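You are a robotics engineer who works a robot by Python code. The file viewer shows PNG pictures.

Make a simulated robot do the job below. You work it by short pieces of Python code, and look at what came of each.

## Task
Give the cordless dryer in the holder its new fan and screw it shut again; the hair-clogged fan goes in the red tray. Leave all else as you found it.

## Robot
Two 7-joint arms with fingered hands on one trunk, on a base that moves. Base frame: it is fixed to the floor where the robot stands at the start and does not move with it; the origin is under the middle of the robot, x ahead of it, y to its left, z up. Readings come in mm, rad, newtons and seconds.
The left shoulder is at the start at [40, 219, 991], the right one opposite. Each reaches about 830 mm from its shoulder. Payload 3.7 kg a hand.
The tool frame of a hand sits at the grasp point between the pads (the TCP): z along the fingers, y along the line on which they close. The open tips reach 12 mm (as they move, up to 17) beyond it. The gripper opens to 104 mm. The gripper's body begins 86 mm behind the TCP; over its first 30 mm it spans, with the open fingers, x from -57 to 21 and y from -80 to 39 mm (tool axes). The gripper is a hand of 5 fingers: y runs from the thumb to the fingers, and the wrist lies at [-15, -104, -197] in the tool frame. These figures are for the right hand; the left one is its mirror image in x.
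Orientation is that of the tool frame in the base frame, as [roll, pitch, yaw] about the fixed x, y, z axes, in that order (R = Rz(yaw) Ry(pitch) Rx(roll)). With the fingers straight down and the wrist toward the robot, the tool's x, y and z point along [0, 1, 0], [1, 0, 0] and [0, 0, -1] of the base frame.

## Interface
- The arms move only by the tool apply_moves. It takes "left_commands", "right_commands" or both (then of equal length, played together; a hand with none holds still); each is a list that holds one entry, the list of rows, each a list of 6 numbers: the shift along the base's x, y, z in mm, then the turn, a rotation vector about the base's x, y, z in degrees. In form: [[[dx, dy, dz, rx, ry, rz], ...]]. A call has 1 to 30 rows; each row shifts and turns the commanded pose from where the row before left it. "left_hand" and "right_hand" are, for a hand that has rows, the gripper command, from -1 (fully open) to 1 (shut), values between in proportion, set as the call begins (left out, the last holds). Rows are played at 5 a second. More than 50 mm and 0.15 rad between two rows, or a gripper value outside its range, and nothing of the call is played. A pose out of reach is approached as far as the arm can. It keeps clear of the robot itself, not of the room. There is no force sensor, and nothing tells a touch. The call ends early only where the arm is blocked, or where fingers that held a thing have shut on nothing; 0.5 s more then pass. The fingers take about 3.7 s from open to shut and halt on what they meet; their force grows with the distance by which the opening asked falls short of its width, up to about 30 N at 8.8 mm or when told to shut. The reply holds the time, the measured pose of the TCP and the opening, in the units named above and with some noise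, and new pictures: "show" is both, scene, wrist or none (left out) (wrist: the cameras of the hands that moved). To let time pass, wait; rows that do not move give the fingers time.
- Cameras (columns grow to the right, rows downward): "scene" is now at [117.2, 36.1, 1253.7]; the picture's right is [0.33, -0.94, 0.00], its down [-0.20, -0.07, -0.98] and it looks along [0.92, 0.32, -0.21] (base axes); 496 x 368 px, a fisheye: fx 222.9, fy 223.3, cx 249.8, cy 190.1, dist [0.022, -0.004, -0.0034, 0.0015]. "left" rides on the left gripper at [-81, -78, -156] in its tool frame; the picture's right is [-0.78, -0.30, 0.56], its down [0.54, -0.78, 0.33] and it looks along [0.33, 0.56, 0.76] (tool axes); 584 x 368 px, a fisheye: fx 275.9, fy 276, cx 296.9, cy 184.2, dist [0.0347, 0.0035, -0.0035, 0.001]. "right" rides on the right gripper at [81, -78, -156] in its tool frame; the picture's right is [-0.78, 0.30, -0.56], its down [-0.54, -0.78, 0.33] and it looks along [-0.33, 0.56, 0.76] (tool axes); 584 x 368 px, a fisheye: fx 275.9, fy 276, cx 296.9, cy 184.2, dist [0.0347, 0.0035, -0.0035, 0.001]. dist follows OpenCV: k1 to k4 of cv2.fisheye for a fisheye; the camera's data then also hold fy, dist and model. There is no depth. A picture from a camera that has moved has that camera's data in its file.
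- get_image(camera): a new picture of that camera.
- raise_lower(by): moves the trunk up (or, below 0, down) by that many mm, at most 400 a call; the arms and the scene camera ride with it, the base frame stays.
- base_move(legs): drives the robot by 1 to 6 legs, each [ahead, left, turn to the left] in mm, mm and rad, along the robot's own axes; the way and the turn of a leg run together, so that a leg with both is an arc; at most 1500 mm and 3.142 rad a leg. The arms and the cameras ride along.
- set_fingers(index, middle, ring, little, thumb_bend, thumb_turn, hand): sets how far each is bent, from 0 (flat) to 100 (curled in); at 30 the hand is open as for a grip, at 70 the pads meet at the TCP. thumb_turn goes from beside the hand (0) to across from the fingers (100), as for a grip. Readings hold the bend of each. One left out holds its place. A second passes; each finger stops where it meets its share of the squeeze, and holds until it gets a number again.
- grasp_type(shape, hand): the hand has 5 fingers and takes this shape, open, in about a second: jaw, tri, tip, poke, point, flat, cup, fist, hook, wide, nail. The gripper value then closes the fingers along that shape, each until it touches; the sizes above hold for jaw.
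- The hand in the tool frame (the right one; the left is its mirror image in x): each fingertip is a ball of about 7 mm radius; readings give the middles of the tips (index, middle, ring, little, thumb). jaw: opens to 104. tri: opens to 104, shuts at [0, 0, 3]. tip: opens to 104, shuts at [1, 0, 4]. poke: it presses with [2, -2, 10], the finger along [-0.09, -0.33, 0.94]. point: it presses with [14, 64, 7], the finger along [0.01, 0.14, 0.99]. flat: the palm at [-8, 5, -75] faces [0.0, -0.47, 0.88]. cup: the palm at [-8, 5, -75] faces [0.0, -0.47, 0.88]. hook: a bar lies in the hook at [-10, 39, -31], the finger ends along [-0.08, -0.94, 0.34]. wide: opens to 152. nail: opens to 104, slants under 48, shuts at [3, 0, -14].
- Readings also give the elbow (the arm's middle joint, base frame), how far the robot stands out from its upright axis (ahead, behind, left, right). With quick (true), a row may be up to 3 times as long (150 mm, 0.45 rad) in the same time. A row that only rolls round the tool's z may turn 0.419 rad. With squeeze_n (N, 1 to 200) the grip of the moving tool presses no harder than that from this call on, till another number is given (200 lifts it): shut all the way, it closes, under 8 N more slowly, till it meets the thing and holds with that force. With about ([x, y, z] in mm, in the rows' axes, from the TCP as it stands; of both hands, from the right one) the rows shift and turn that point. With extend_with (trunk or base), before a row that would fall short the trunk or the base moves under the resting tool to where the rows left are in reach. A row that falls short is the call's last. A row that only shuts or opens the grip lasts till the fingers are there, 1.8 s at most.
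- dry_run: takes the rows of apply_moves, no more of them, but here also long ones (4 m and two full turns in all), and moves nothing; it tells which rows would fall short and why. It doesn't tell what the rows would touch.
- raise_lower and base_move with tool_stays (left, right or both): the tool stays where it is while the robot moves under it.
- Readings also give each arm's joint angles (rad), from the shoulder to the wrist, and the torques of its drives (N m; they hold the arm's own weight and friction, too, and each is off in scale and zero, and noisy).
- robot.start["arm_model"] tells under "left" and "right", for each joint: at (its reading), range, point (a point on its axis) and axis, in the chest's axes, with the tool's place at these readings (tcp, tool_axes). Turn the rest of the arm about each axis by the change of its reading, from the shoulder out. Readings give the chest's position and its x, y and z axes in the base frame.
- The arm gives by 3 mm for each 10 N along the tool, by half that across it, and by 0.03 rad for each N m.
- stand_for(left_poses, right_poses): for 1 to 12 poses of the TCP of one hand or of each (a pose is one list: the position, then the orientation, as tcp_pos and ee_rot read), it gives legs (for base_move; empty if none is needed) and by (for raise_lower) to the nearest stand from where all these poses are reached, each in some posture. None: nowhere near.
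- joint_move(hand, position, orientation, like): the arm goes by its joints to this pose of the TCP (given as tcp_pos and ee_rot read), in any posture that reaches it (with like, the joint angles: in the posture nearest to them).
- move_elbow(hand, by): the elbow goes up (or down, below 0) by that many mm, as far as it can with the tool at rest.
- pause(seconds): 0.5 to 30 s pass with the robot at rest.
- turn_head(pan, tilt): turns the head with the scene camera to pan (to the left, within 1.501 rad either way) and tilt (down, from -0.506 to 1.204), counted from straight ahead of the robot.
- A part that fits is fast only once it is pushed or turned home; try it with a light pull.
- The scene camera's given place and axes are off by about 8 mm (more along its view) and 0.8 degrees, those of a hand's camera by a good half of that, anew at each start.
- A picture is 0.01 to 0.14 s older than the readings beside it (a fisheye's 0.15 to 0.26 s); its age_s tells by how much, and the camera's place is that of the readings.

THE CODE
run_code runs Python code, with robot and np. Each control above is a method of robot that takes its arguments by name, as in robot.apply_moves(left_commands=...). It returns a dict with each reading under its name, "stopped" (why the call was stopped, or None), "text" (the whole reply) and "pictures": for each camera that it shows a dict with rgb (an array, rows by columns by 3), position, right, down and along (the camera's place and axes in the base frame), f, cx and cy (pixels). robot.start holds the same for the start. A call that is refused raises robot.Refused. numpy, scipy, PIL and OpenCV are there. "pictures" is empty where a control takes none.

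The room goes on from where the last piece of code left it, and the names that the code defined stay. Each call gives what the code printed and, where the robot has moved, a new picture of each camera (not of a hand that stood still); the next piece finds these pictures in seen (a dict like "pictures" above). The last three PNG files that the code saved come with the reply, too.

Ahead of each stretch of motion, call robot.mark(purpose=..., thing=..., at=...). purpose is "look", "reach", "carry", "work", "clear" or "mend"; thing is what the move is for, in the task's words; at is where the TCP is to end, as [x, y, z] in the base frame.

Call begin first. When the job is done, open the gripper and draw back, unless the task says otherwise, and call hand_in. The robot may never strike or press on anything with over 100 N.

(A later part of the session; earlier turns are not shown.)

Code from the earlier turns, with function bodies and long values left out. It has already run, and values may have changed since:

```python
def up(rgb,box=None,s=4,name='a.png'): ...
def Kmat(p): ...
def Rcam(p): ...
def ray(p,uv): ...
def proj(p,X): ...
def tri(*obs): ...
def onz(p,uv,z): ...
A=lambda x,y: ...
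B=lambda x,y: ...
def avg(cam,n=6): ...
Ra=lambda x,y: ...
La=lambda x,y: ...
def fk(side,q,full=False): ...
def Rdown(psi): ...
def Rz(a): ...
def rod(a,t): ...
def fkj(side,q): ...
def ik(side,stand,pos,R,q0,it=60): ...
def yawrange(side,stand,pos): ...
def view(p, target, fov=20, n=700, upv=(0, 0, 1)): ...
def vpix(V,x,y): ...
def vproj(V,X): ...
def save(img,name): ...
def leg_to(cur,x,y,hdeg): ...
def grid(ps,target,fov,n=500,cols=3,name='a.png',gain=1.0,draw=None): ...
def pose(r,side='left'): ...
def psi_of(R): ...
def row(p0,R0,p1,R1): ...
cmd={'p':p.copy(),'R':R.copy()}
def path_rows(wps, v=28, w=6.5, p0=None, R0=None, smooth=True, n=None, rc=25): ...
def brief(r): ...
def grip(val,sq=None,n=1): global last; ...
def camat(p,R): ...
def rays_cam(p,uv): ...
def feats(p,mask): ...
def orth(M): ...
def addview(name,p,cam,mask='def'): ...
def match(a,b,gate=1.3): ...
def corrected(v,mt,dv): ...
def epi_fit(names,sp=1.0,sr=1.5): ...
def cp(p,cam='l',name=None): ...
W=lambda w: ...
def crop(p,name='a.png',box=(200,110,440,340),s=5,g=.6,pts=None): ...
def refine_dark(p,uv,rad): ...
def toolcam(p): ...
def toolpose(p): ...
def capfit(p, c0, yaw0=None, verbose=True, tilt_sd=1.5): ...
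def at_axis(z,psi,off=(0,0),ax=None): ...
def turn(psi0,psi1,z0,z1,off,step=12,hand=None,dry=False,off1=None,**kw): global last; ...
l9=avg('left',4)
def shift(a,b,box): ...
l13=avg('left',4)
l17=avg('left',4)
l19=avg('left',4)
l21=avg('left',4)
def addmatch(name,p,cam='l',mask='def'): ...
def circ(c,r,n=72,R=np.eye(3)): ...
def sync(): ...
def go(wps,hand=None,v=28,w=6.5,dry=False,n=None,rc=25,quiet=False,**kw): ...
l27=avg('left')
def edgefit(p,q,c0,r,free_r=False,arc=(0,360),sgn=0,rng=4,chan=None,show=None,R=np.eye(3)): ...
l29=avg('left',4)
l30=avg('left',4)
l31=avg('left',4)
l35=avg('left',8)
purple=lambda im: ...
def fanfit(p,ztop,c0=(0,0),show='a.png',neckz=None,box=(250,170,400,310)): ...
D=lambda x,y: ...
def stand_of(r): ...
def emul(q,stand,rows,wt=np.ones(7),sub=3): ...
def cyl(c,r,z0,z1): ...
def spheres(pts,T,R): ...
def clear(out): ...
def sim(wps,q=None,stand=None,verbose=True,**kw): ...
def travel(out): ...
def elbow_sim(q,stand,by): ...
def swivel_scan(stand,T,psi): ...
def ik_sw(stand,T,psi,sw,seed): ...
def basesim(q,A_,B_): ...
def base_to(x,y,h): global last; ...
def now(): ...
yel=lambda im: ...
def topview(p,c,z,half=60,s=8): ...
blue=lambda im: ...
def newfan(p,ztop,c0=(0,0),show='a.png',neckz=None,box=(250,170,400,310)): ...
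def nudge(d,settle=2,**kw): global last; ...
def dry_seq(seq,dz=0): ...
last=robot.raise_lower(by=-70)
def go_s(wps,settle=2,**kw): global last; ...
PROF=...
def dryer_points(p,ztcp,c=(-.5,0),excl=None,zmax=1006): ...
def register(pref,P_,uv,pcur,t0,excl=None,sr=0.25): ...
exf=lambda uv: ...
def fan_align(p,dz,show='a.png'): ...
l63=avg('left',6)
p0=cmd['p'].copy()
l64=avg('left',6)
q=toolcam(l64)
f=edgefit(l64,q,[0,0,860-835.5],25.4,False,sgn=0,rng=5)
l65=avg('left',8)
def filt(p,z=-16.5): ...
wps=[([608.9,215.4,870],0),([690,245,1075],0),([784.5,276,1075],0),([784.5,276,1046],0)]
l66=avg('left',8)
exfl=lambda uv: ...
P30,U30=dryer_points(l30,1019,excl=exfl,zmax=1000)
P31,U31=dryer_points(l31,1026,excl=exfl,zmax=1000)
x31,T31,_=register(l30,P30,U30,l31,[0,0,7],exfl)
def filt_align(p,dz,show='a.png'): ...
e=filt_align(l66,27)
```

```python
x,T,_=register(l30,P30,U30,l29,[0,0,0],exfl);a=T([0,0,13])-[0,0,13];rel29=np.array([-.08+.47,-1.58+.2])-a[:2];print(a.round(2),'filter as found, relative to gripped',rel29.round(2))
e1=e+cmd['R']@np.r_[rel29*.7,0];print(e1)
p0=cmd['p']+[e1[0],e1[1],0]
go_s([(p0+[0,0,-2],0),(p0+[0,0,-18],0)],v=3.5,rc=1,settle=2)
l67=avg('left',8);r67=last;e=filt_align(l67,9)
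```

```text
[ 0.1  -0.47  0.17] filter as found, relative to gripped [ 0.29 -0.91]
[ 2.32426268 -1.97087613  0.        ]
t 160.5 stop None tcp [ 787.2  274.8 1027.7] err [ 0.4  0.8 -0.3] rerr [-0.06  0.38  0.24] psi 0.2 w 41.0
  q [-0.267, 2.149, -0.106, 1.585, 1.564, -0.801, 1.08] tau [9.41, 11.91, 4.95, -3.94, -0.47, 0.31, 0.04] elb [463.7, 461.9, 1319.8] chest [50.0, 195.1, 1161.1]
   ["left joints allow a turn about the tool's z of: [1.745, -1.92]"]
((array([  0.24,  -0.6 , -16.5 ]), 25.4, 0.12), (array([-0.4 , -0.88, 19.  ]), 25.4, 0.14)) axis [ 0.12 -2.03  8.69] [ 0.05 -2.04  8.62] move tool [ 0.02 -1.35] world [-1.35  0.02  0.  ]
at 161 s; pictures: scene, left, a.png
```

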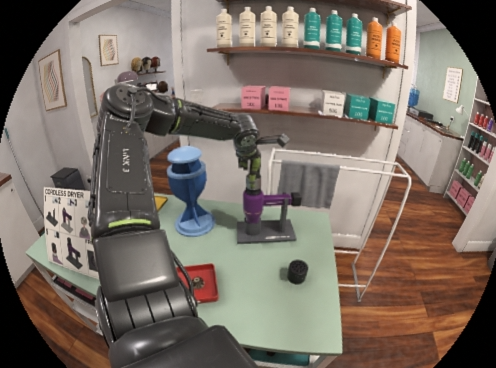

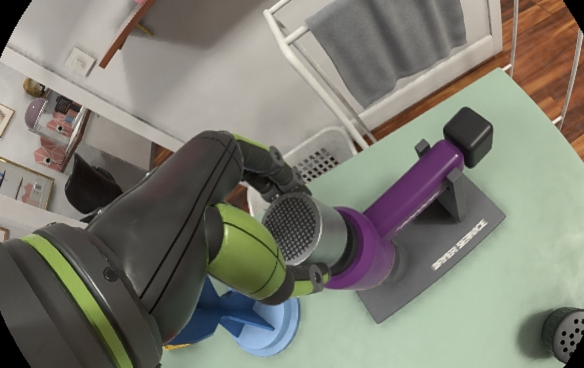

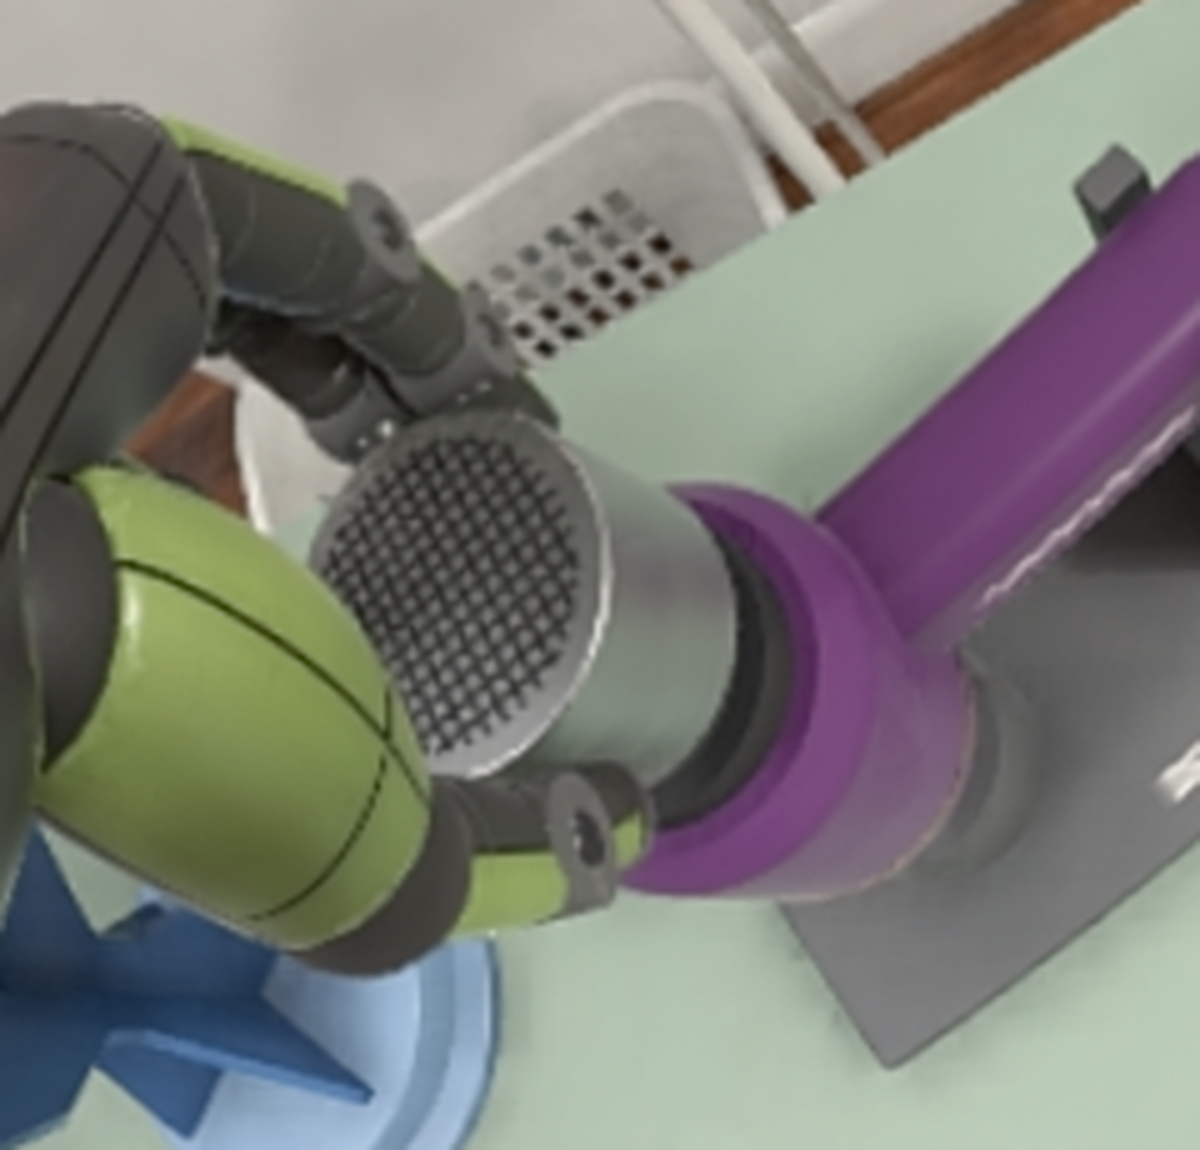

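```python
nudge([-1.6,0.15,-1],3)
l68=avg('left',8);r68=last;e=filt_align(l68,8);print((e+cmd['R']@np.r_[rel29*.7,0]).round(2))
```

```text
t 161.4 stop None tcp [ 784.2  273.9 1027.7] err [-1.  -0.3  0.7] rerr [-0.06  0.38  0.24] psi 0.2 w 41.1
  q [-0.26, 2.15, -0.112, 1.597, 1.557, -0.801, 1.091] tau [9.3, 11.89, 5.05, -4.09, -0.44, 0.32, 0.04] elb [463.7, 461.9, 1319.8] chest [50.1, 195.0, 1161.1]
   ["left joints allow a turn about the tool's z of: [1.745, -1.92]"]
((array([ -0.43,  -0.66, -16.5 ]), 25.4, 0.12), (array([-0.93, -0.85, 19.  ]), 25.4, 0.13)) axis [ 0.45 -0.2   7.84] [ 0.47 -0.2   7.84] move tool [0.92 0.45] world [0.45 0.92 0.  ]
[-0.19  1.13  0.  ]
at 161 s; pictures: scene, a.png
```

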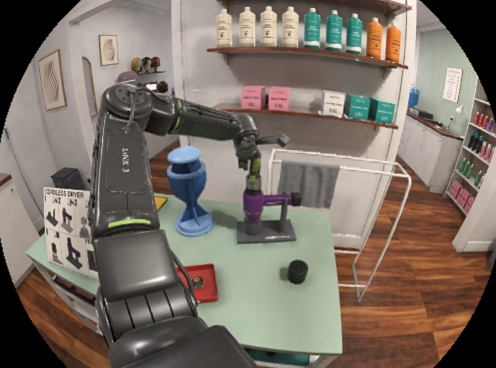

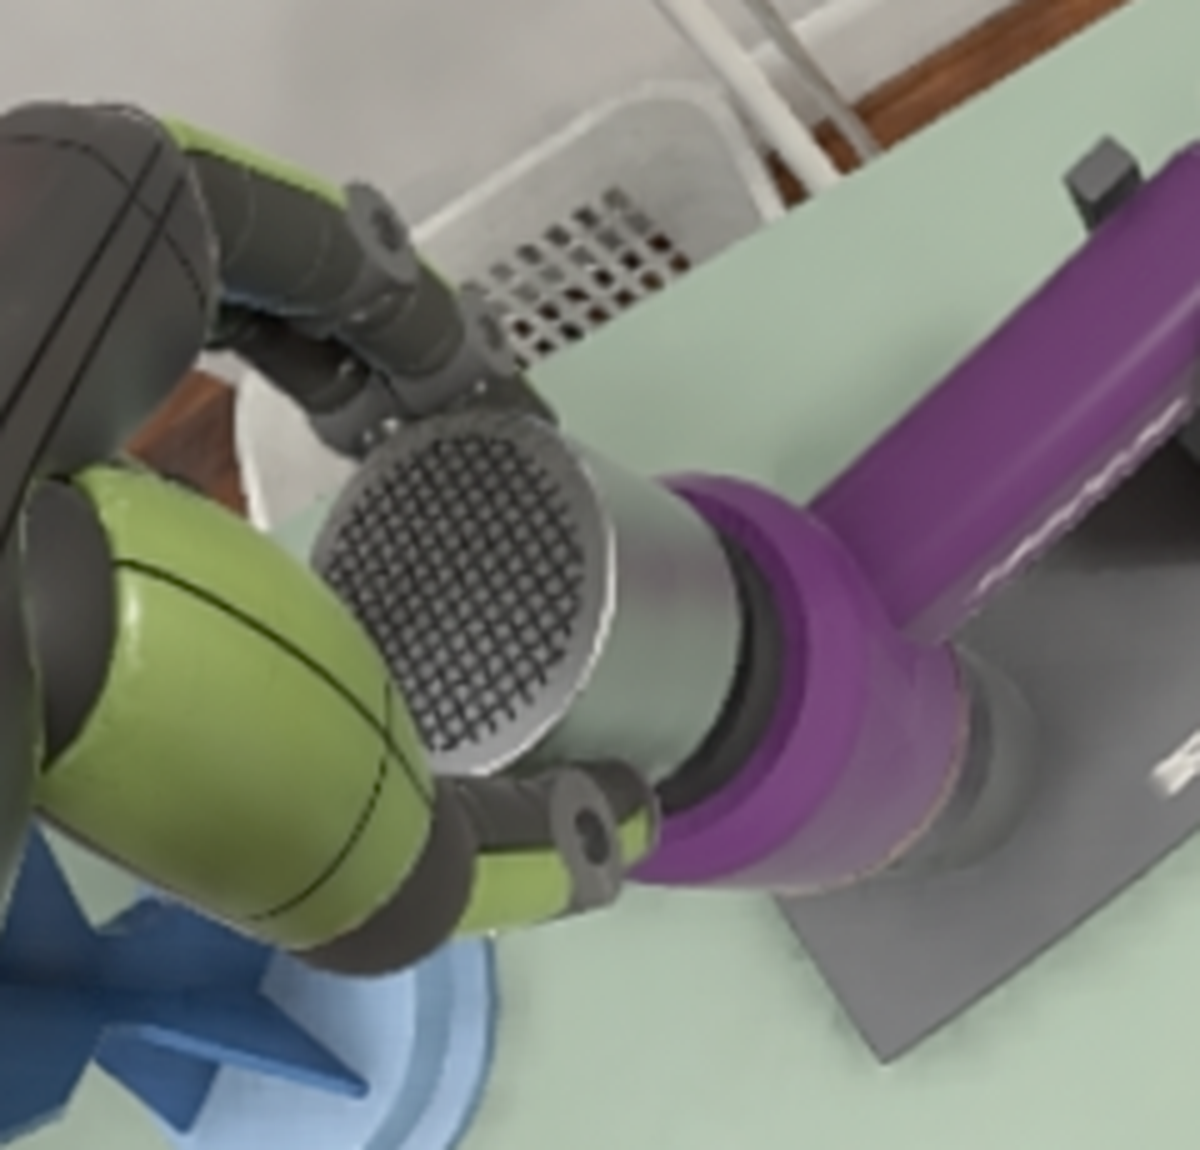

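```python
robot.mark(purpose="work",thing="seat the filter cup",at=[785,275,1018])
p0=cmd['p']+[0,0.8,0]
go_s([(p0+[0,0,-.5],0),(p0+[0,0,-7],0)],v=1.6,rc=.3,settle=2)
l69=avg('left',8);r69=last;e=filt_align(l69,1)
```

```text
t 163.1 stop None tcp [ 786.7  274.9 1020. ] err [ 1.5 -0.1  0. ] rerr [-0.06  0.38  0.24] psi 0.2 w 41.1
  q [-0.274, 2.145, -0.113, 1.599, 1.539, -0.791, 1.107] tau [9.23, 11.81, 5.36, -3.8, -0.38, 0.51, 0.06] elb [467.0, 460.9, 1319.6] chest [50.0, 195.3, 1161.1]
   ["left joints allow a turn about the tool's z of: [1.745, -1.92]"]
((array([ -1.16,  -0.73, -16.5 ]), 25.4, 0.08), (array([-0.48, -0.87, 19.  ]), 25.4, 0.13)) axis [-0.06 -0.74  0.68] [-0.03 -0.77  0.77] move tool [-0.04 -0.08] world [-0.08 -0.04  0.  ]
at 163 s; pictures: scene, left, a.png
```

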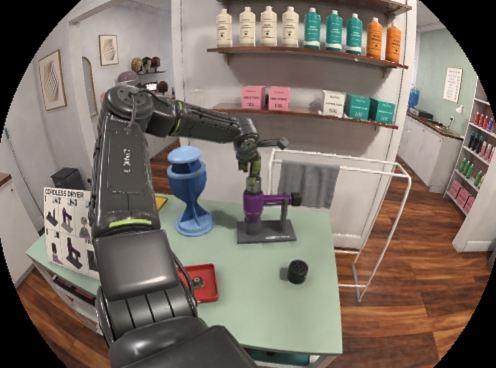

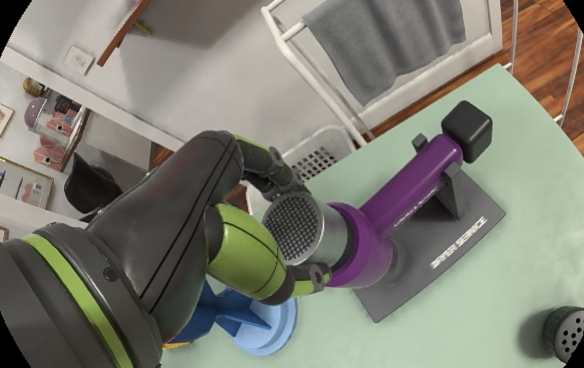

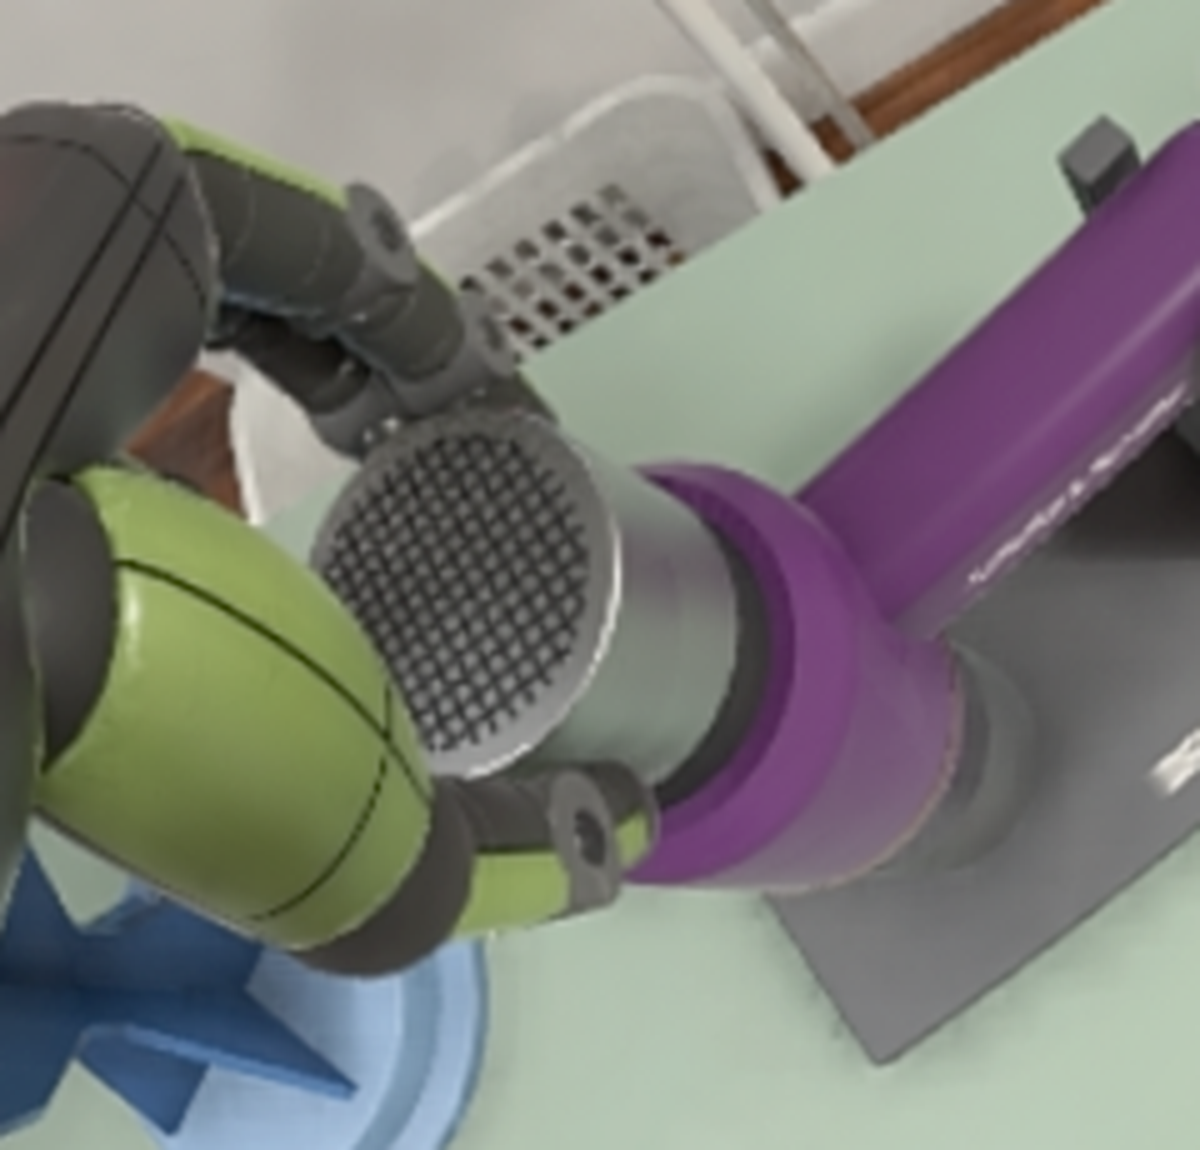

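```python
go_s([(cmd['p']+[-.3,0,-3.7],0)],n=3,settle=2)
l70=avg('left',6);r70=last;e=filt_align(l70,0)
robot.mark(purpose="clear",thing="the filter cup",at=[785,275,1070])
nudge([0,0,2.6],0)
grip(W(70))
l71=avg('left',6);r71=last;e=filt_align(l71,0);FILT_CMD=cmd['p'].copy()
q=toolcam(l65);xc=capfit(l65,onz(q,(446,139),818-853),None)
capw=np.array([608.9,215.4,818.3])+Rdown(0)@xc[:3];print(capw,FILT_CMD)
for ps in(22,18,12):
    pc=capw[:2]-(Rdown(ps)@[0.3,-2.3,0])[:2]
    wps=[([*cmd['p'][:2],1068],0),([675,190,1062],8),([*pc,900],ps),([*pc,832],ps)];sim(wps);go(wps,dry=True)
```

```text
t 164.2 stop None tcp [ 785.2  276.3 1018.8] err [0.3 1.3 2.5] rerr [-0.06  0.32  0.24] psi 0.2 w 41.1
  q [-0.271, 2.14, -0.119, 1.602, 1.532, -0.785, 1.108] tau [7.55, 10.42, 4.08, -3.56, -0.24, 0.18, -0.03] elb [465.0, 464.2, 1319.5] chest [48.7, 194.2, 1161.5]
   ["left joints allow a turn about the tool's z of: [1.745, -1.92]"]
((array([ -0.72,  -0.49, -16.5 ]), 25.4, 0.08), (array([-0.49, -0.76, 19.  ]), 25.4, 0.1)) axis [-0.33 -0.38 -0.64] [-0.44 -0.41 -0.73] move tool [-0.36  0.16] world [ 0.16 -0.36  0.  ]
t 164.8 stop None tcp [ 785.8  276.2 1019.2] err [0.9 1.2 0.3] rerr [-0.06  0.38  0.24] psi 0.2 w 41.1
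  q [-0.265, 2.138, -0.12, 1.6, 1.538, -0.789, 1.103] tau [9.07, 12.05, 4.74, -3.7, -0.49, 0.22, 0.04] elb [463.4, 464.5, 1319.6] chest [50.1, 195.0, 1161.3]
   ["left joints allow a turn about the tool's z of: [1.745, -1.92]"]
t 166.3 stop None tcp [ 785.6  276.2 1019.5] err [0.7 1.2 0.6] rerr [-0.06  0.38  0.24] psi 0.2 w 71.9
  q [-0.265, 2.14, -0.12, 1.6, 1.536, -0.789, 1.103] tau [9.03, 11.8, 4.98, -3.97, -0.45, 0.3, 0.02] elb [463.4, 464.5, 1319.6] chest [50.0, 195.1, 1161.4]
   ["left joints allow a turn about the tool's z of: [1.745, -1.92]"]
   [43.0, 43.0, 95.0, 97.0, 42.0, 99.0] [[-9.4, 42.0, 3.7], [9.1, 41.6, 3.9], [25.7, -6.3, -55.5], [36.8, -7.7, -61.5], [0.0, -42.8, 3.3]]
((array([ -1.7 ,  -0.73, -16.5 ]), 25.4, 0.17), (array([-1.27, -1.07, 19.  ]), 25.4, 0.07)) axis [-1.62 -0.41  0.45] [-1.68 -0.4   0.45] move tool [-0.85  0.47] world [ 0.47 -0.85  0.  ]
cap in tool [-106.3  -15.6  -32.3  282.    -0.2    0.4] n 17 rms 0.53 world [593.3 107.8 849.5] gap at 12.4
[593.30099521 109.12922071 850.64146468] [ 784.92426268  274.97912387 1018.9       ]
 q [-1.12  2.56  0.44  1.95  1.15 -1.15  2.61] elb [ 528.  259. 1263.] err 0.0 {'sign': 280, 'wig': 119, 'dryer': 35, 'table': 52}
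18 every row is in reach
left fingertips at the last pose, as now bent (base frame): [[638.0, 117.0, 828.0], [631.0, 134.0, 828.0], [581.0, 131.0, 888.0], [575.0, 141.0, 894.0], [556.0, 94.0, 830.0]]
 q [-1.11  2.57  0.4   1.97  1.1  -1.11  2.6 ] elb [ 527.  260. 1267.] err 0.0 {'sign': 280, 'wig': 119, 'dryer': 35, 'table': 52}
18 every row is in reach
left fingertips at the last pose, as now bent (base frame): [[638.0, 114.0, 828.0], [633.0, 131.0, 828.0], [583.0, 132.0, 888.0], [577.0, 143.0, 894.0], [555.0, 96.0, 830.0]]
 q [-1.08  2.57  0.36  2.01  1.02 -1.05  2.57] elb [ 525.  262. 1273.] err 0.0 {'sign': 280, 'wig': 119, 'dryer': 35, 'table': 52}
18 every row is in reach
left fingertips at the last pose, as now bent (base frame): [[639.0, 109.0, 828.0], [635.0, 127.0, 828.0], [585.0, 133.0, 888.0], [580.0, 144.0, 894.0], [554.0, 100.0, 830.0]]
at 166 s; pictures: scene, left, a.png
```

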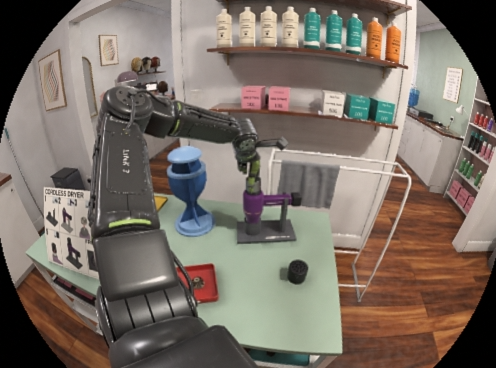

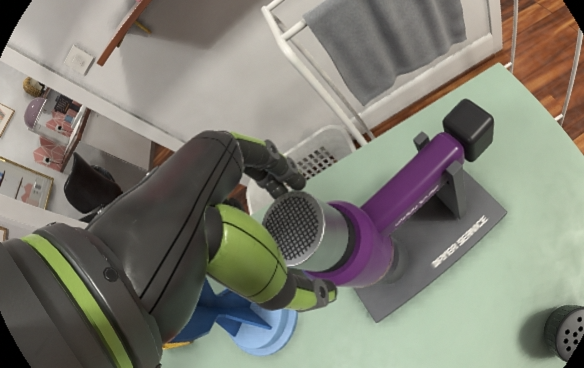

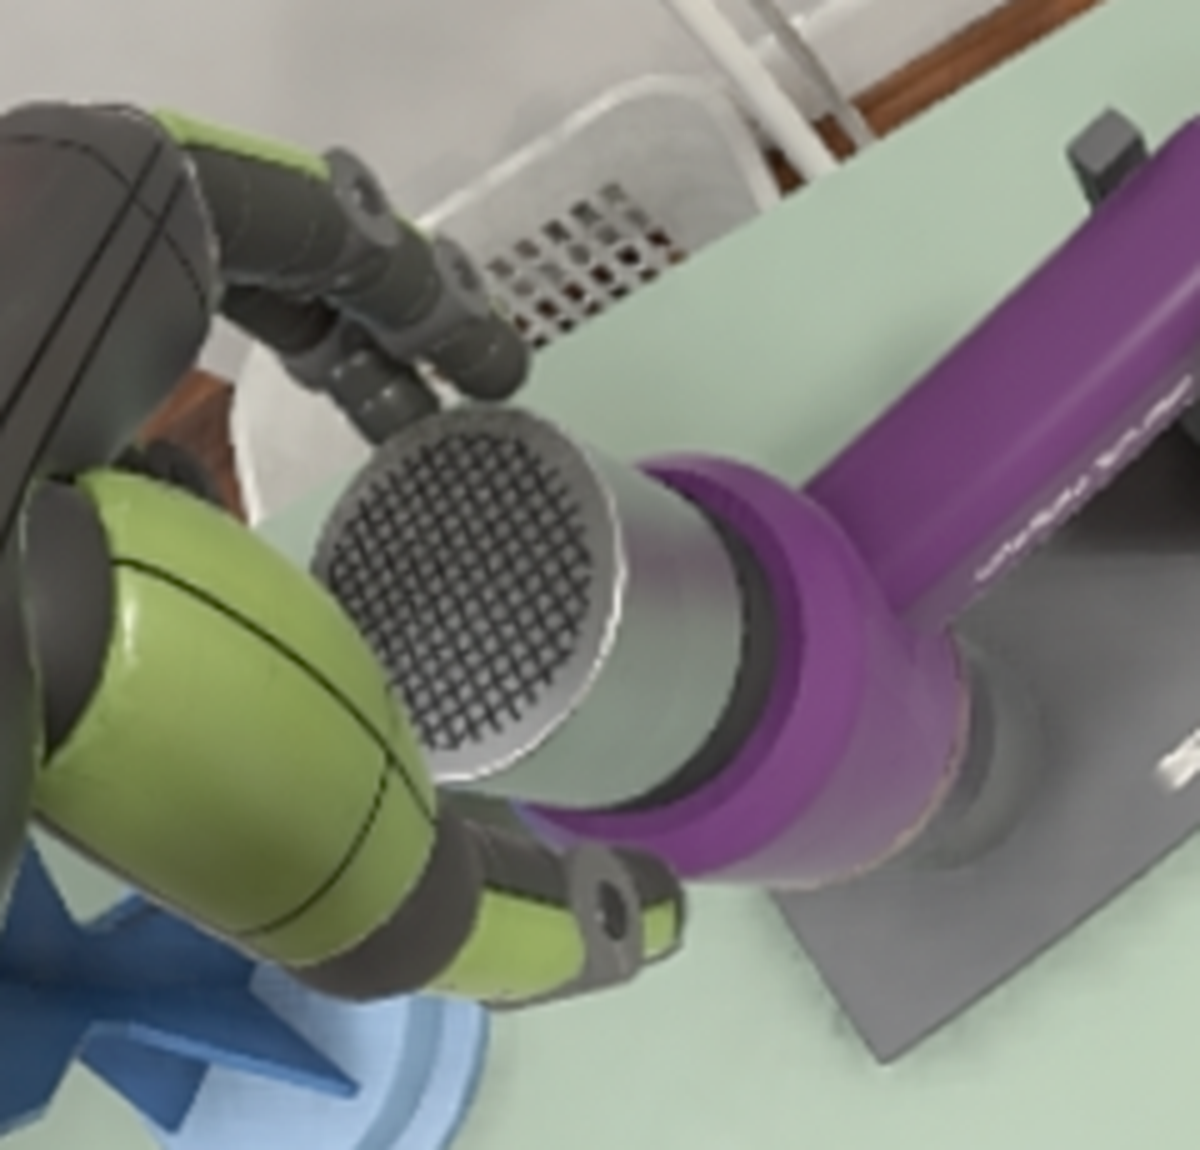

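```python
ps=22;pc=capw[:2]+[.5,0]-(Rdown(ps)@[0.3,-2.3,0])[:2]
robot.mark(purpose="reach",thing="the dryer's cap",at=[float(pc[0]),float(pc[1]),831])
go([([*cmd['p'][:2],1068],0),([675,190,1062],8),([*pc,900],ps),([*pc,878],ps)],hand=W(80),v=28,rc=18)
l72=avg('left',4);q=toolcam(l72)
crop(l72,'a.png',pts=[proj(q,circ([0.3,-2.3,878-851+2],29.2))])
```

```text
t 170.0 stop None tcp [597.7 108.4 878.4] err [ 1.7 -1.3  0.4] rerr [-0.1  -0.06  0.07] psi 22.1 w 81.4
  q [-1.047, 2.435, 0.56, 2.005, 1.192, -1.299, 2.475] tau [12.69, 3.41, 3.93, -1.93, -0.42, -0.48, 0.04] elb [527.7, 301.5, 1270.6] chest [50.1, 194.4, 1160.6]
   ["left joints allow a turn about the tool's z of: [3.491, -0.698]"]
at 170 s; pictures: scene, left, a.png
```

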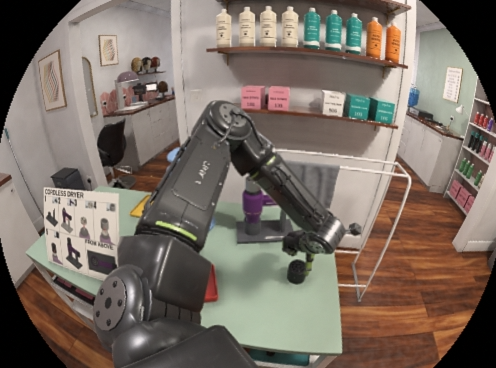

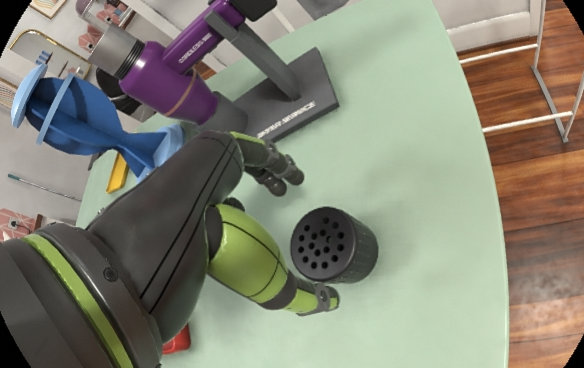

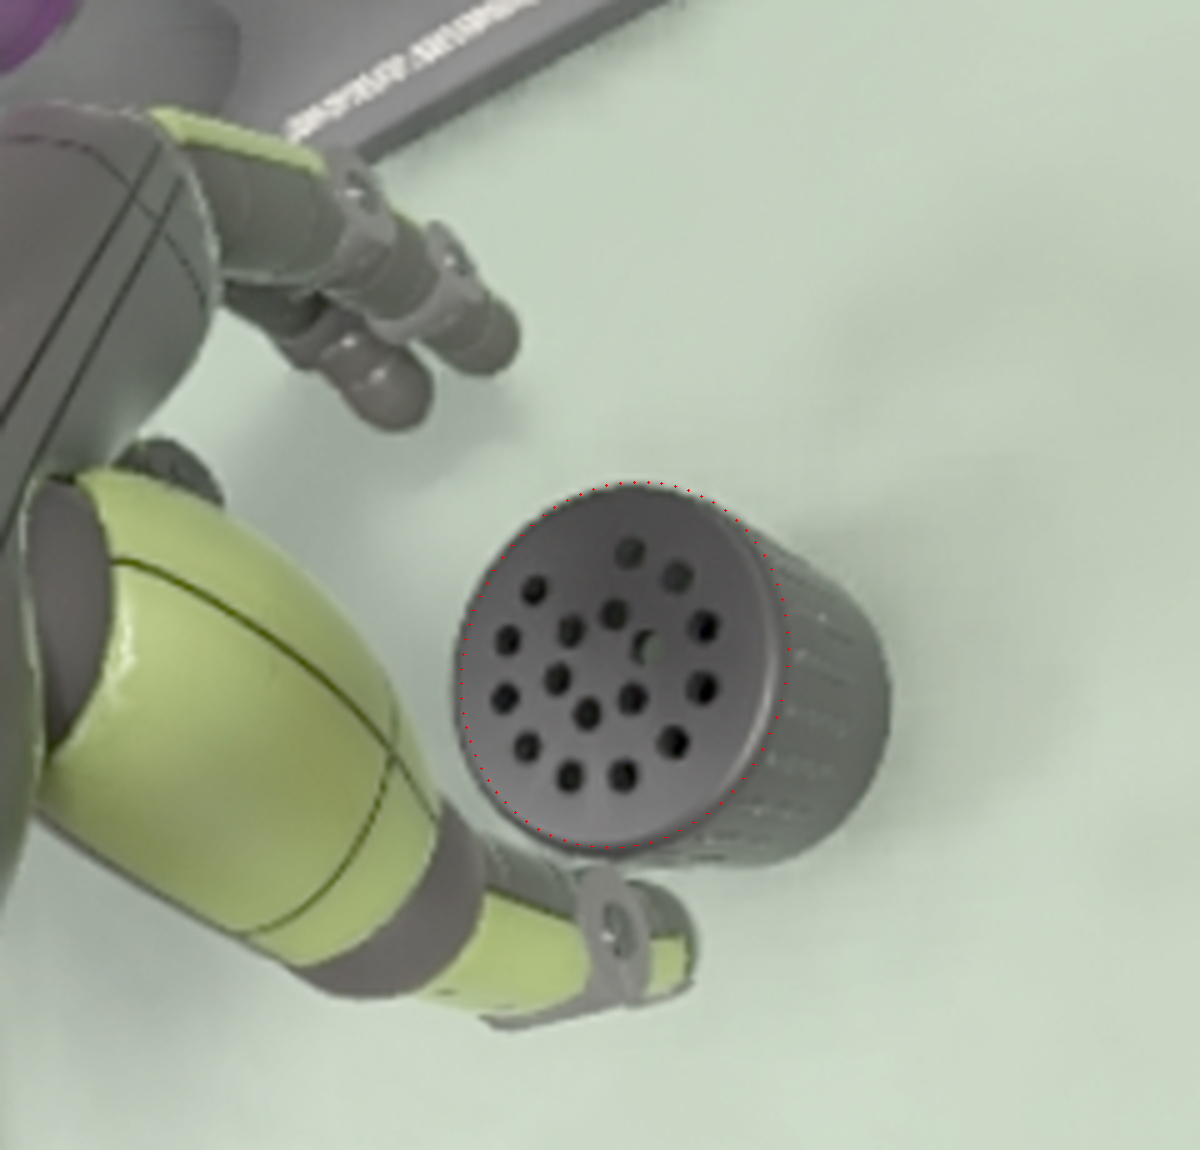

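```python
pc=pc+(Rdown(ps)@[0.9,-.3,0])[:2]
go_s([([*pc,831.3],ps)],v=16,settle=1,hand=W(74))
l73=avg('left',6);capfit(l73,[0,-2,-20],261)
grip(1,sq=200)
l74=avg('left',6);capfit(l74,[0,-2,-20],261);crop(l74,'a.png')
px=grid([cp(l27),cp(l74)],[785,274.5,1010],20,n=750,name='b.png',gain=1.3)
```

```text
t 171.4 stop None tcp [595.  109.4 832. ] err [-0.4 -1.   0.7] rerr [-0.16  0.09 -0.1 ] psi 21.9 w 75.2
  q [-1.159, 2.491, 0.518, 1.958, 1.119, -1.225, 2.573] tau [13.93, 2.69, 3.36, -1.37, -0.31, -0.5, 0.06] elb [531.7, 278.6, 1247.9] chest [49.8, 194.0, 1160.1]
   ["left joints allow a turn about the tool's z of: [2.967, -0.175]"]
cap in tool [  0.6  -0.4 -19.5 260.2   0.2   0.7] n 12 rms 0.5 world [595.1 109.4 851.6] gap at 12.2
t 173.1 stop None tcp [595.1 109.6 831.8] err [-0.3 -0.8  0.5] rerr [-0.21  0.07 -0.04] psi 22.0 w 46.3
  q [-1.159, 2.489, 0.52, 1.958, 1.119, -1.225, 2.573] tau [13.5, 2.56, 3.5, -1.36, -0.4, -0.61, 0.04] elb [531.7, 278.6, 1247.9] chest [50.0, 194.2, 1160.1]
   ["left joints allow a turn about the tool's z of: [2.967, -0.175]"]
   [51.0, 51.0, 98.0, 99.0, 55.0, 100.0] [[-8.7, 32.4, 3.4], [8.9, 31.9, 3.8], [24.9, -6.4, -59.7], [35.9, -8.0, -66.1], [-0.3, -35.9, 3.0]]
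cap in tool [  0.7   0.  -20.1 260.4   0.4   2.2] n 12 rms 0.42 world [595.6 109.8 852. ] gap at 12.4
at 173 s; pictures: scene, left, a.png, b.png
```

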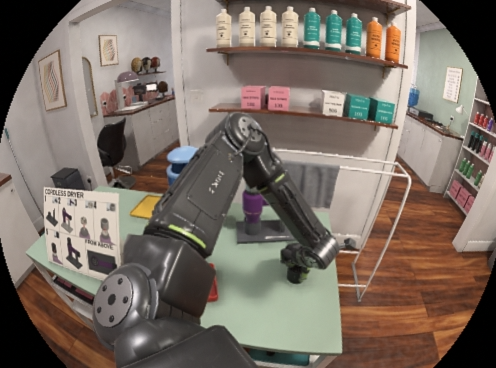

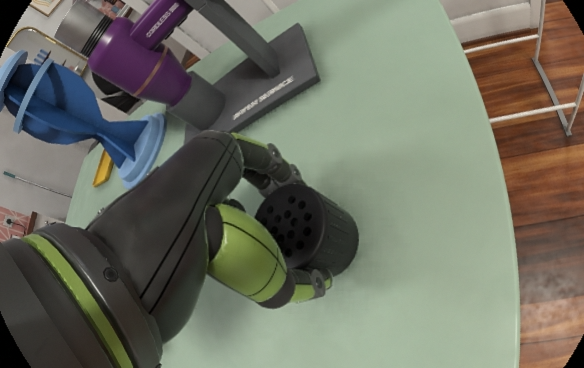

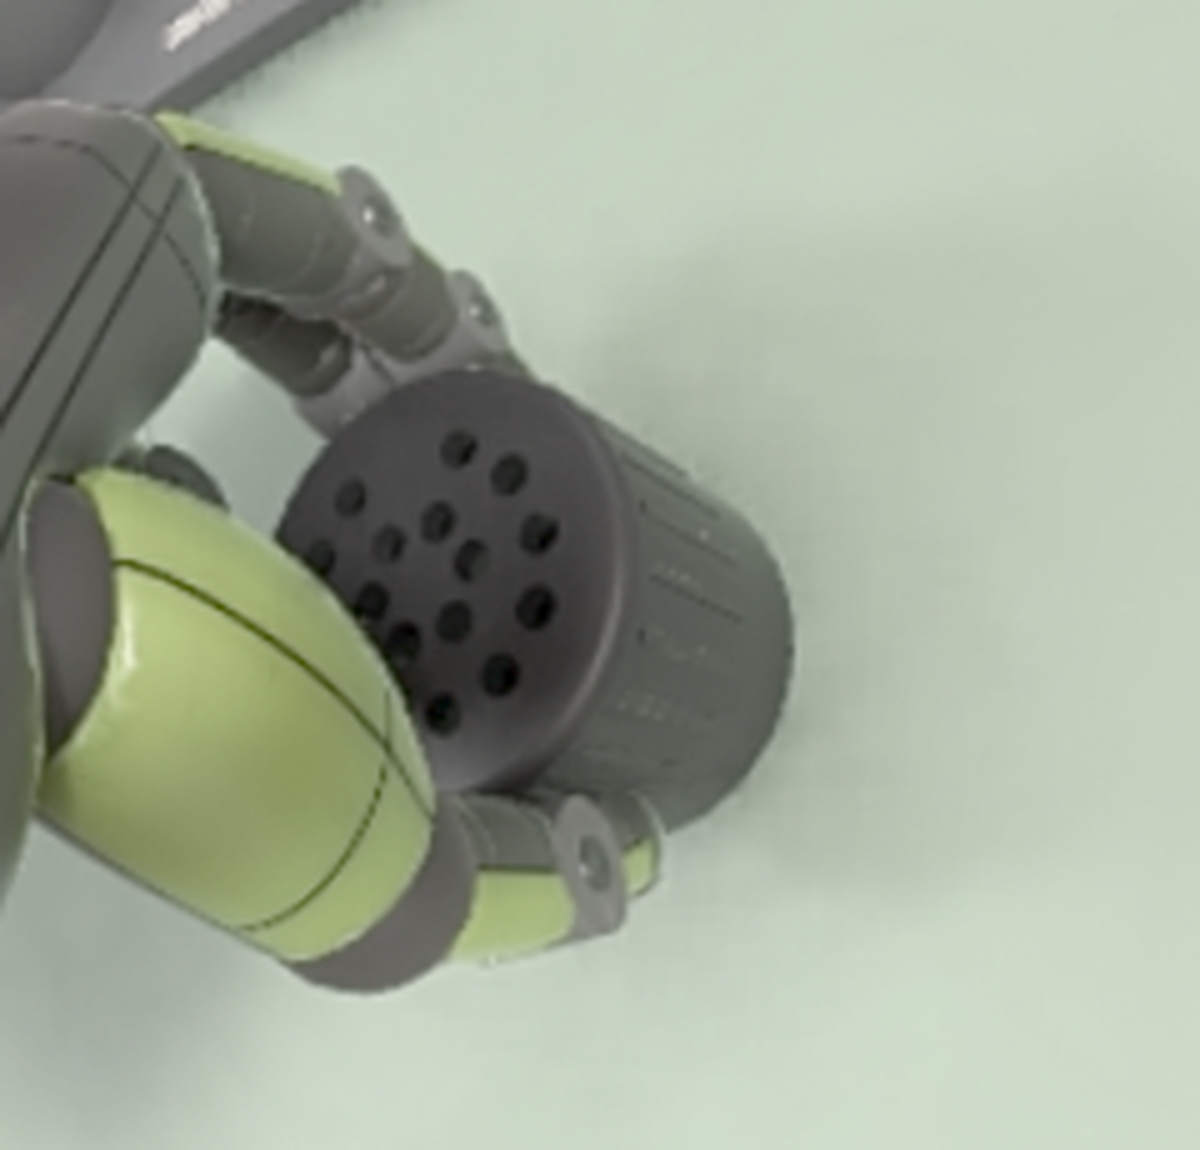

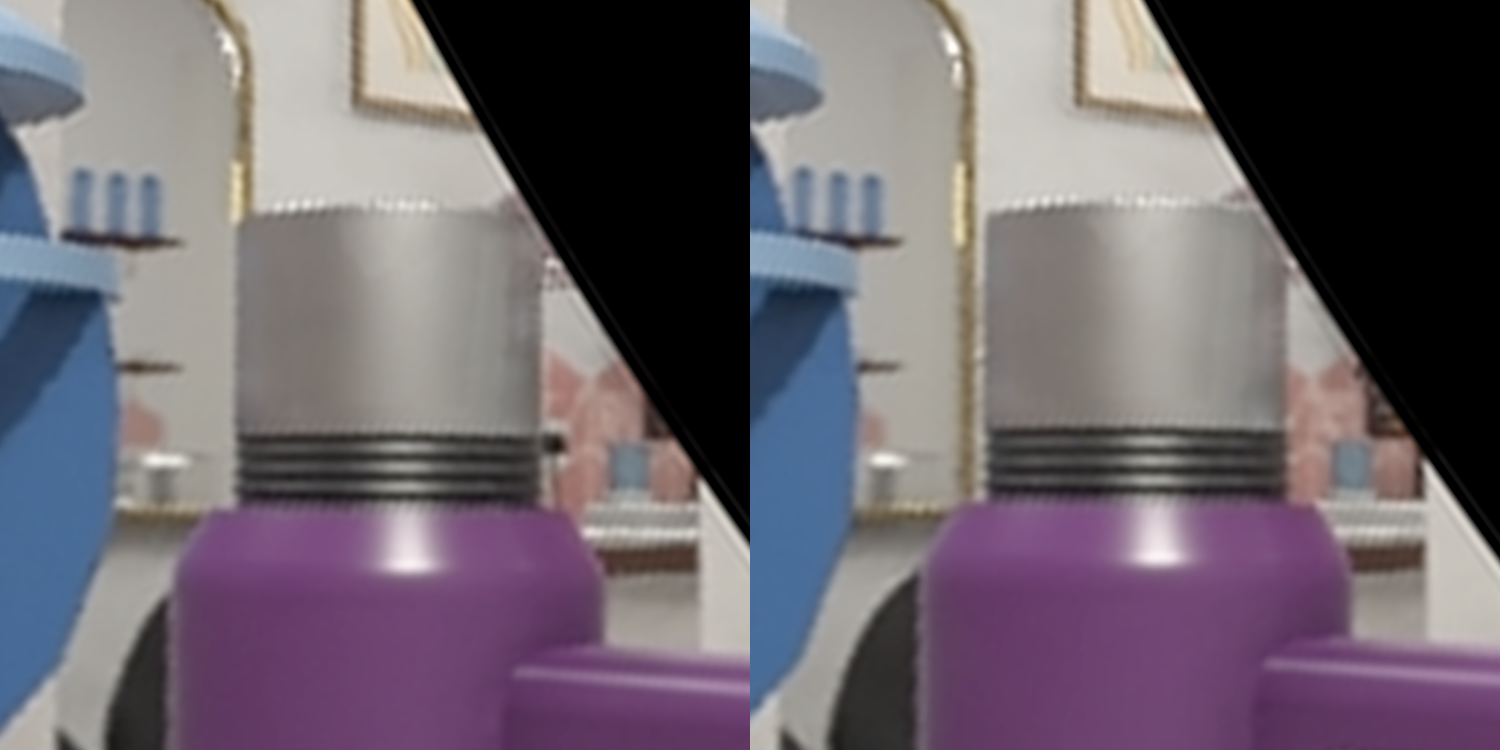

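```python
AX=np.array([784.5,274.1]);OFF=(0.5,-0.3)
pa=at_axis(1074,108,OFF)[0]
robot.mark(purpose="carry",thing="the cap back onto the dryer",at=[float(pa[0]),float(pa[1]),1028])
wps=[([*pc,890],24),([700,195,1098],75),([*pa[:2],1098],108),(pa,108)]
sim(wps);go(wps,dry=True)
dry_seq([(w[0],w[1]) for w in wps]+[([*AX,1028],108),([*AX,1026],0),([*AX,1024],-104),([*AX,1024],0),([*AX,1021],108)])
go_s(wps,v=26,w=7,rc=16,settle=3)
l75=avg('left',10);r75=last;capfit(l75,[0,-1,-20],261);crop(l75,'a.png')
```

```text
q [-1.1   2.48  0.49  0.53  1.91 -1.98  2.22] elb [ 532.  283. 1262.] err 0.0 {'sign': 343, 'wig': 119, 'dryer': 71, 'table': 66}
19 every row is in reach
left fingertips at the last pose, as now bent (base frame): [[783.0, 308.0, 1070.0], [766.0, 302.0, 1070.0], [763.0, 260.0, 1134.0], [753.0, 256.0, 1140.0], [796.0, 241.0, 1072.0]]
every row is in reach
t 177.6 stop None tcp [ 786.   273.6 1075.3] err [ 1.1 -0.9  1.3] rerr [-0.34 -0.17  0.02] psi 108.0 w 44.3
  q [-1.091, 2.489, 0.478, 0.527, 1.93, -1.976, 2.227] tau [15.16, 4.94, 1.29, -4.72, -0.59, -0.4, 0.0] elb [530.5, 286.3, 1261.2] chest [49.5, 194.2, 1160.6]
   ["left joints allow a turn about the tool's z of: [3.665, 0.0]"]
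cap in tool [  0.5  -1.2 -21.  260.2  -0.1  -1. ] n 13 rms 0.56 world [ 783.6  272.  1095.3] gap at 98.2
at 178 s; pictures: scene, left, a.png
```

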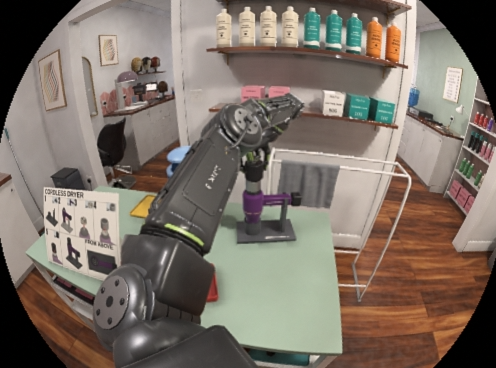

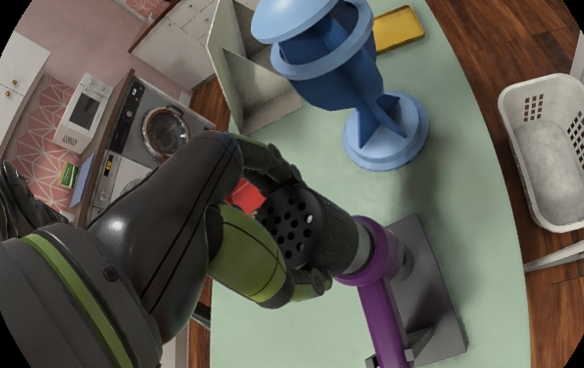

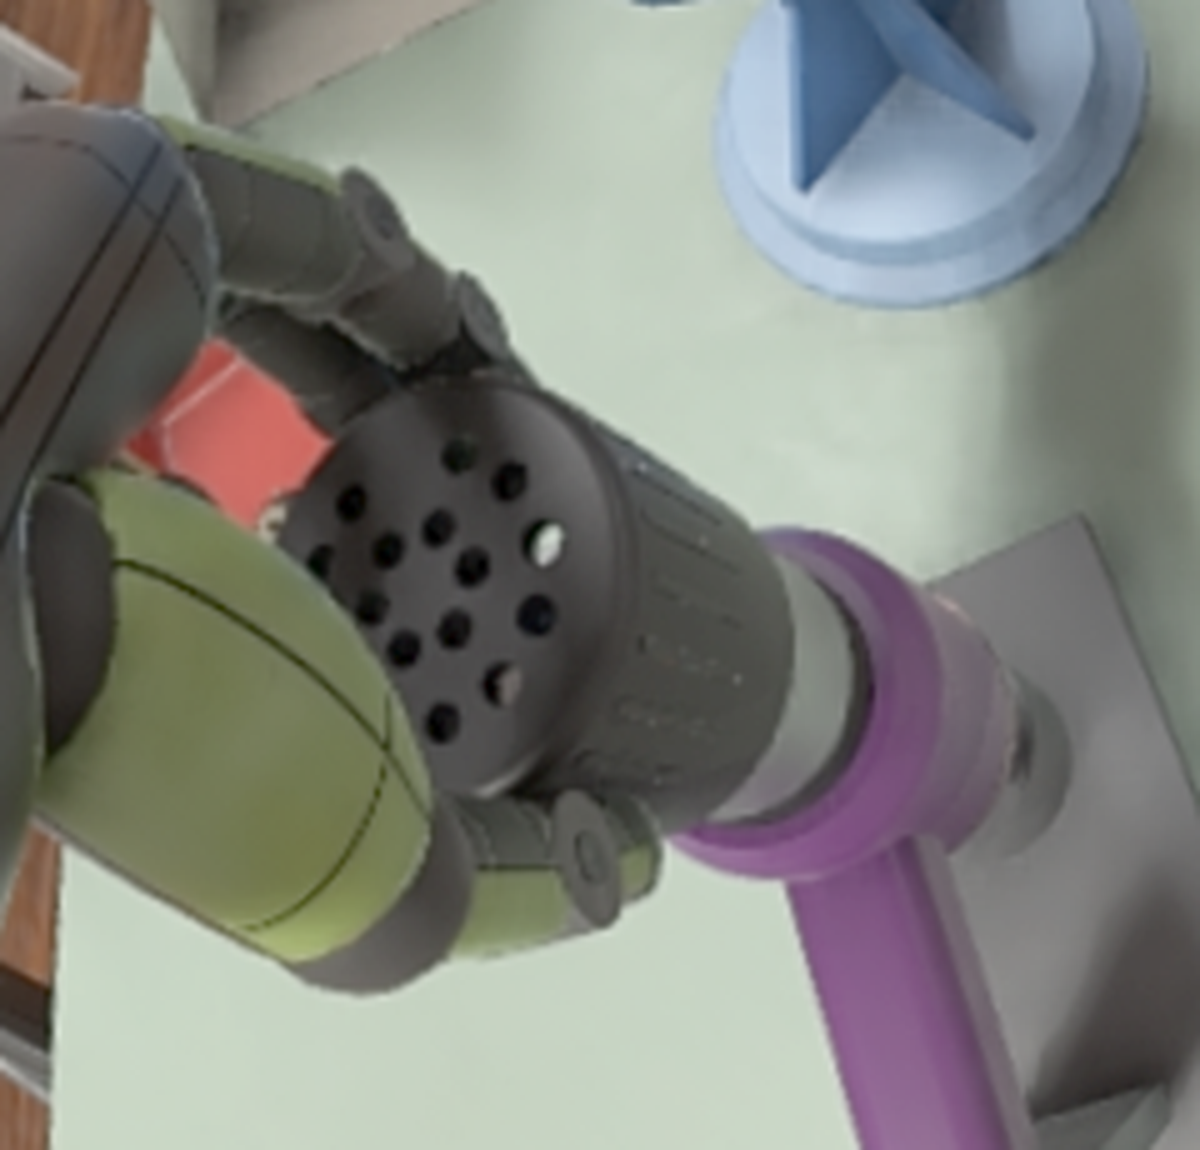

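```python
import inspect
def dryer_points2(p,ztcp,c,excl,zmax=988):
    q=toolcam(p);_,R=toolpose(p)
    ys,xs=np.mgrid[180:364,310:440];uv=np.c_[xs.ravel(),ys.ravel()].astype(float);d=rays_cam(p,uv)@Rcam(q).T;o=q['position']
    zs=np.arange(zmax,905,-.5);X=o+d[:,None,:]*((ztcp-zs-o[2])[None,:,None]/d[:,None,2:3])
    s=np.hypot(X[...,0]-c[0],X[...,1]-c[1])-np.interp(zs,PROF[:,0],PROF[:,1])[None]
    hit=(s<=0).any(1);k=np.where(hit,(s<=0).argmax(1),s.argmin(1));ok=(s.min(1)<2.5)&(k<len(zs)-3);P_=X[np.arange(len(k)),k]
    Xh=o+d*((ztcp-950-o[2])/d[:,2:3]);w=(Xh-[c[0],c[1],0])@R.T;al=w[:,0]*.21-w[:,1]*.978;ac=w[:,0]*.978+w[:,1]*.21
    okh=(al>38)&(al<105)&(np.abs(ac)<24)
    P_[okh]=Xh[okh];ok|=okh;ok&=~excl(uv)
    return P_[ok],uv[ok]
exc=lambda uv:(np.hypot(uv[:,0]-326,(uv[:,1]-244)*.92)<36)|(uv[:,0]<337)
def capbot(p): 
    q=toolcam(p);return edgefit(p,q,[0,-1.5,32],29.6,False,sgn=0,rng=3,arc=(135,262),chan=lambda im:(im[...,0]+im[...,2]*1.0-im[...,1]*.8))
REFS=[]
for pp,zt in((l9,1022.5),(l13,1024.7),(l17,1027),(l19,1027.5),(l21,1029.2)):
    cb=capbot(pp);P_,U_=dryer_points2(pp,zt,cb[0][:2],exc);REFS.append((pp,zt,cb[0],P_,U_));print(cb)
def cap_align(p,zt,show='a.png'):
    cb=capbot(p);es=[]
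    for pp,z0,c0,P_,U_ in REFS:
        x,T,_=register(pp,P_,U_,p,[0,0,zt-z0],exc);a=T(c0);dzv=a[2]-32;a=T(c0-[0,0,dzv]);es.append(a[:2]-cb[0][:2]);print('  ',x[:6].round(2),'z',round(z0+dzv,1),es[-1].round(2))
    e=np.mean(es,0);print('cap',cb,'move tool',e.round(2),'world',(cmd['R']@np.r_[e,0]).round(2))
    crop(p,show,pts=[proj(toolcam(p),circ(cb[0],cb[1]))]);return cmd['R']@np.r_[e,0]
e=cap_align(l75,1074.7)
q=toolcam(l75);print('filter foot',edgefit(l75,q,[0,0,74.7],25.4,False,sgn=-1,rng=3,arc=(140,290)),'ref',edgefit(l71,toolcam(l71),[0,0,19.3],25.4,False,sgn=-1,rng=3,arc=(150,290)))
```

```text
(array([-0.81, -2.98, 32.  ]), 29.6, 0.18)
(array([-1.93, -2.1 , 32.  ]), 29.6, 0.22)
(array([-1.96, -4.32, 32.  ]), 29.6, 0.13)
(array([-2.88, -4.83, 32.  ]), 29.6, 0.11)
(array([-0.85, -3.17, 32.  ]), 29.6, 0.64)
   [ 1.07  6.8  57.44  0.23  0.14  1.08] z 1079.9 [0.15 4.97]
   [ 1.89  5.93 55.9  -0.14  0.2   0.17] z 1080.6 [-0.29  4.82]
   [ 0.83  5.94 51.25  0.12  0.22  1.68] z 1078.3 [-0.88  2.59]
   [ 1.63  6.15 50.85 -0.19  0.13  0.14] z 1078.4 [-0.97  2.11]
   [-0.87  5.22 46.92 -0.12 -0.11  0.63] z 1076.2 [-1.61  3.11]
cap (array([ 0.3 , -1.27, 32.  ]), 29.6, 0.12) move tool [-0.72  3.52] world [-0.4   3.57  0.  ]
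filter foot (array([ 0.89,  1.92, 74.7 ]), 25.4, 0.09) ref (array([-1.14, -1.1 , 19.3 ]), 25.4, 0.11)
at 178 s; pictures: a.png
```

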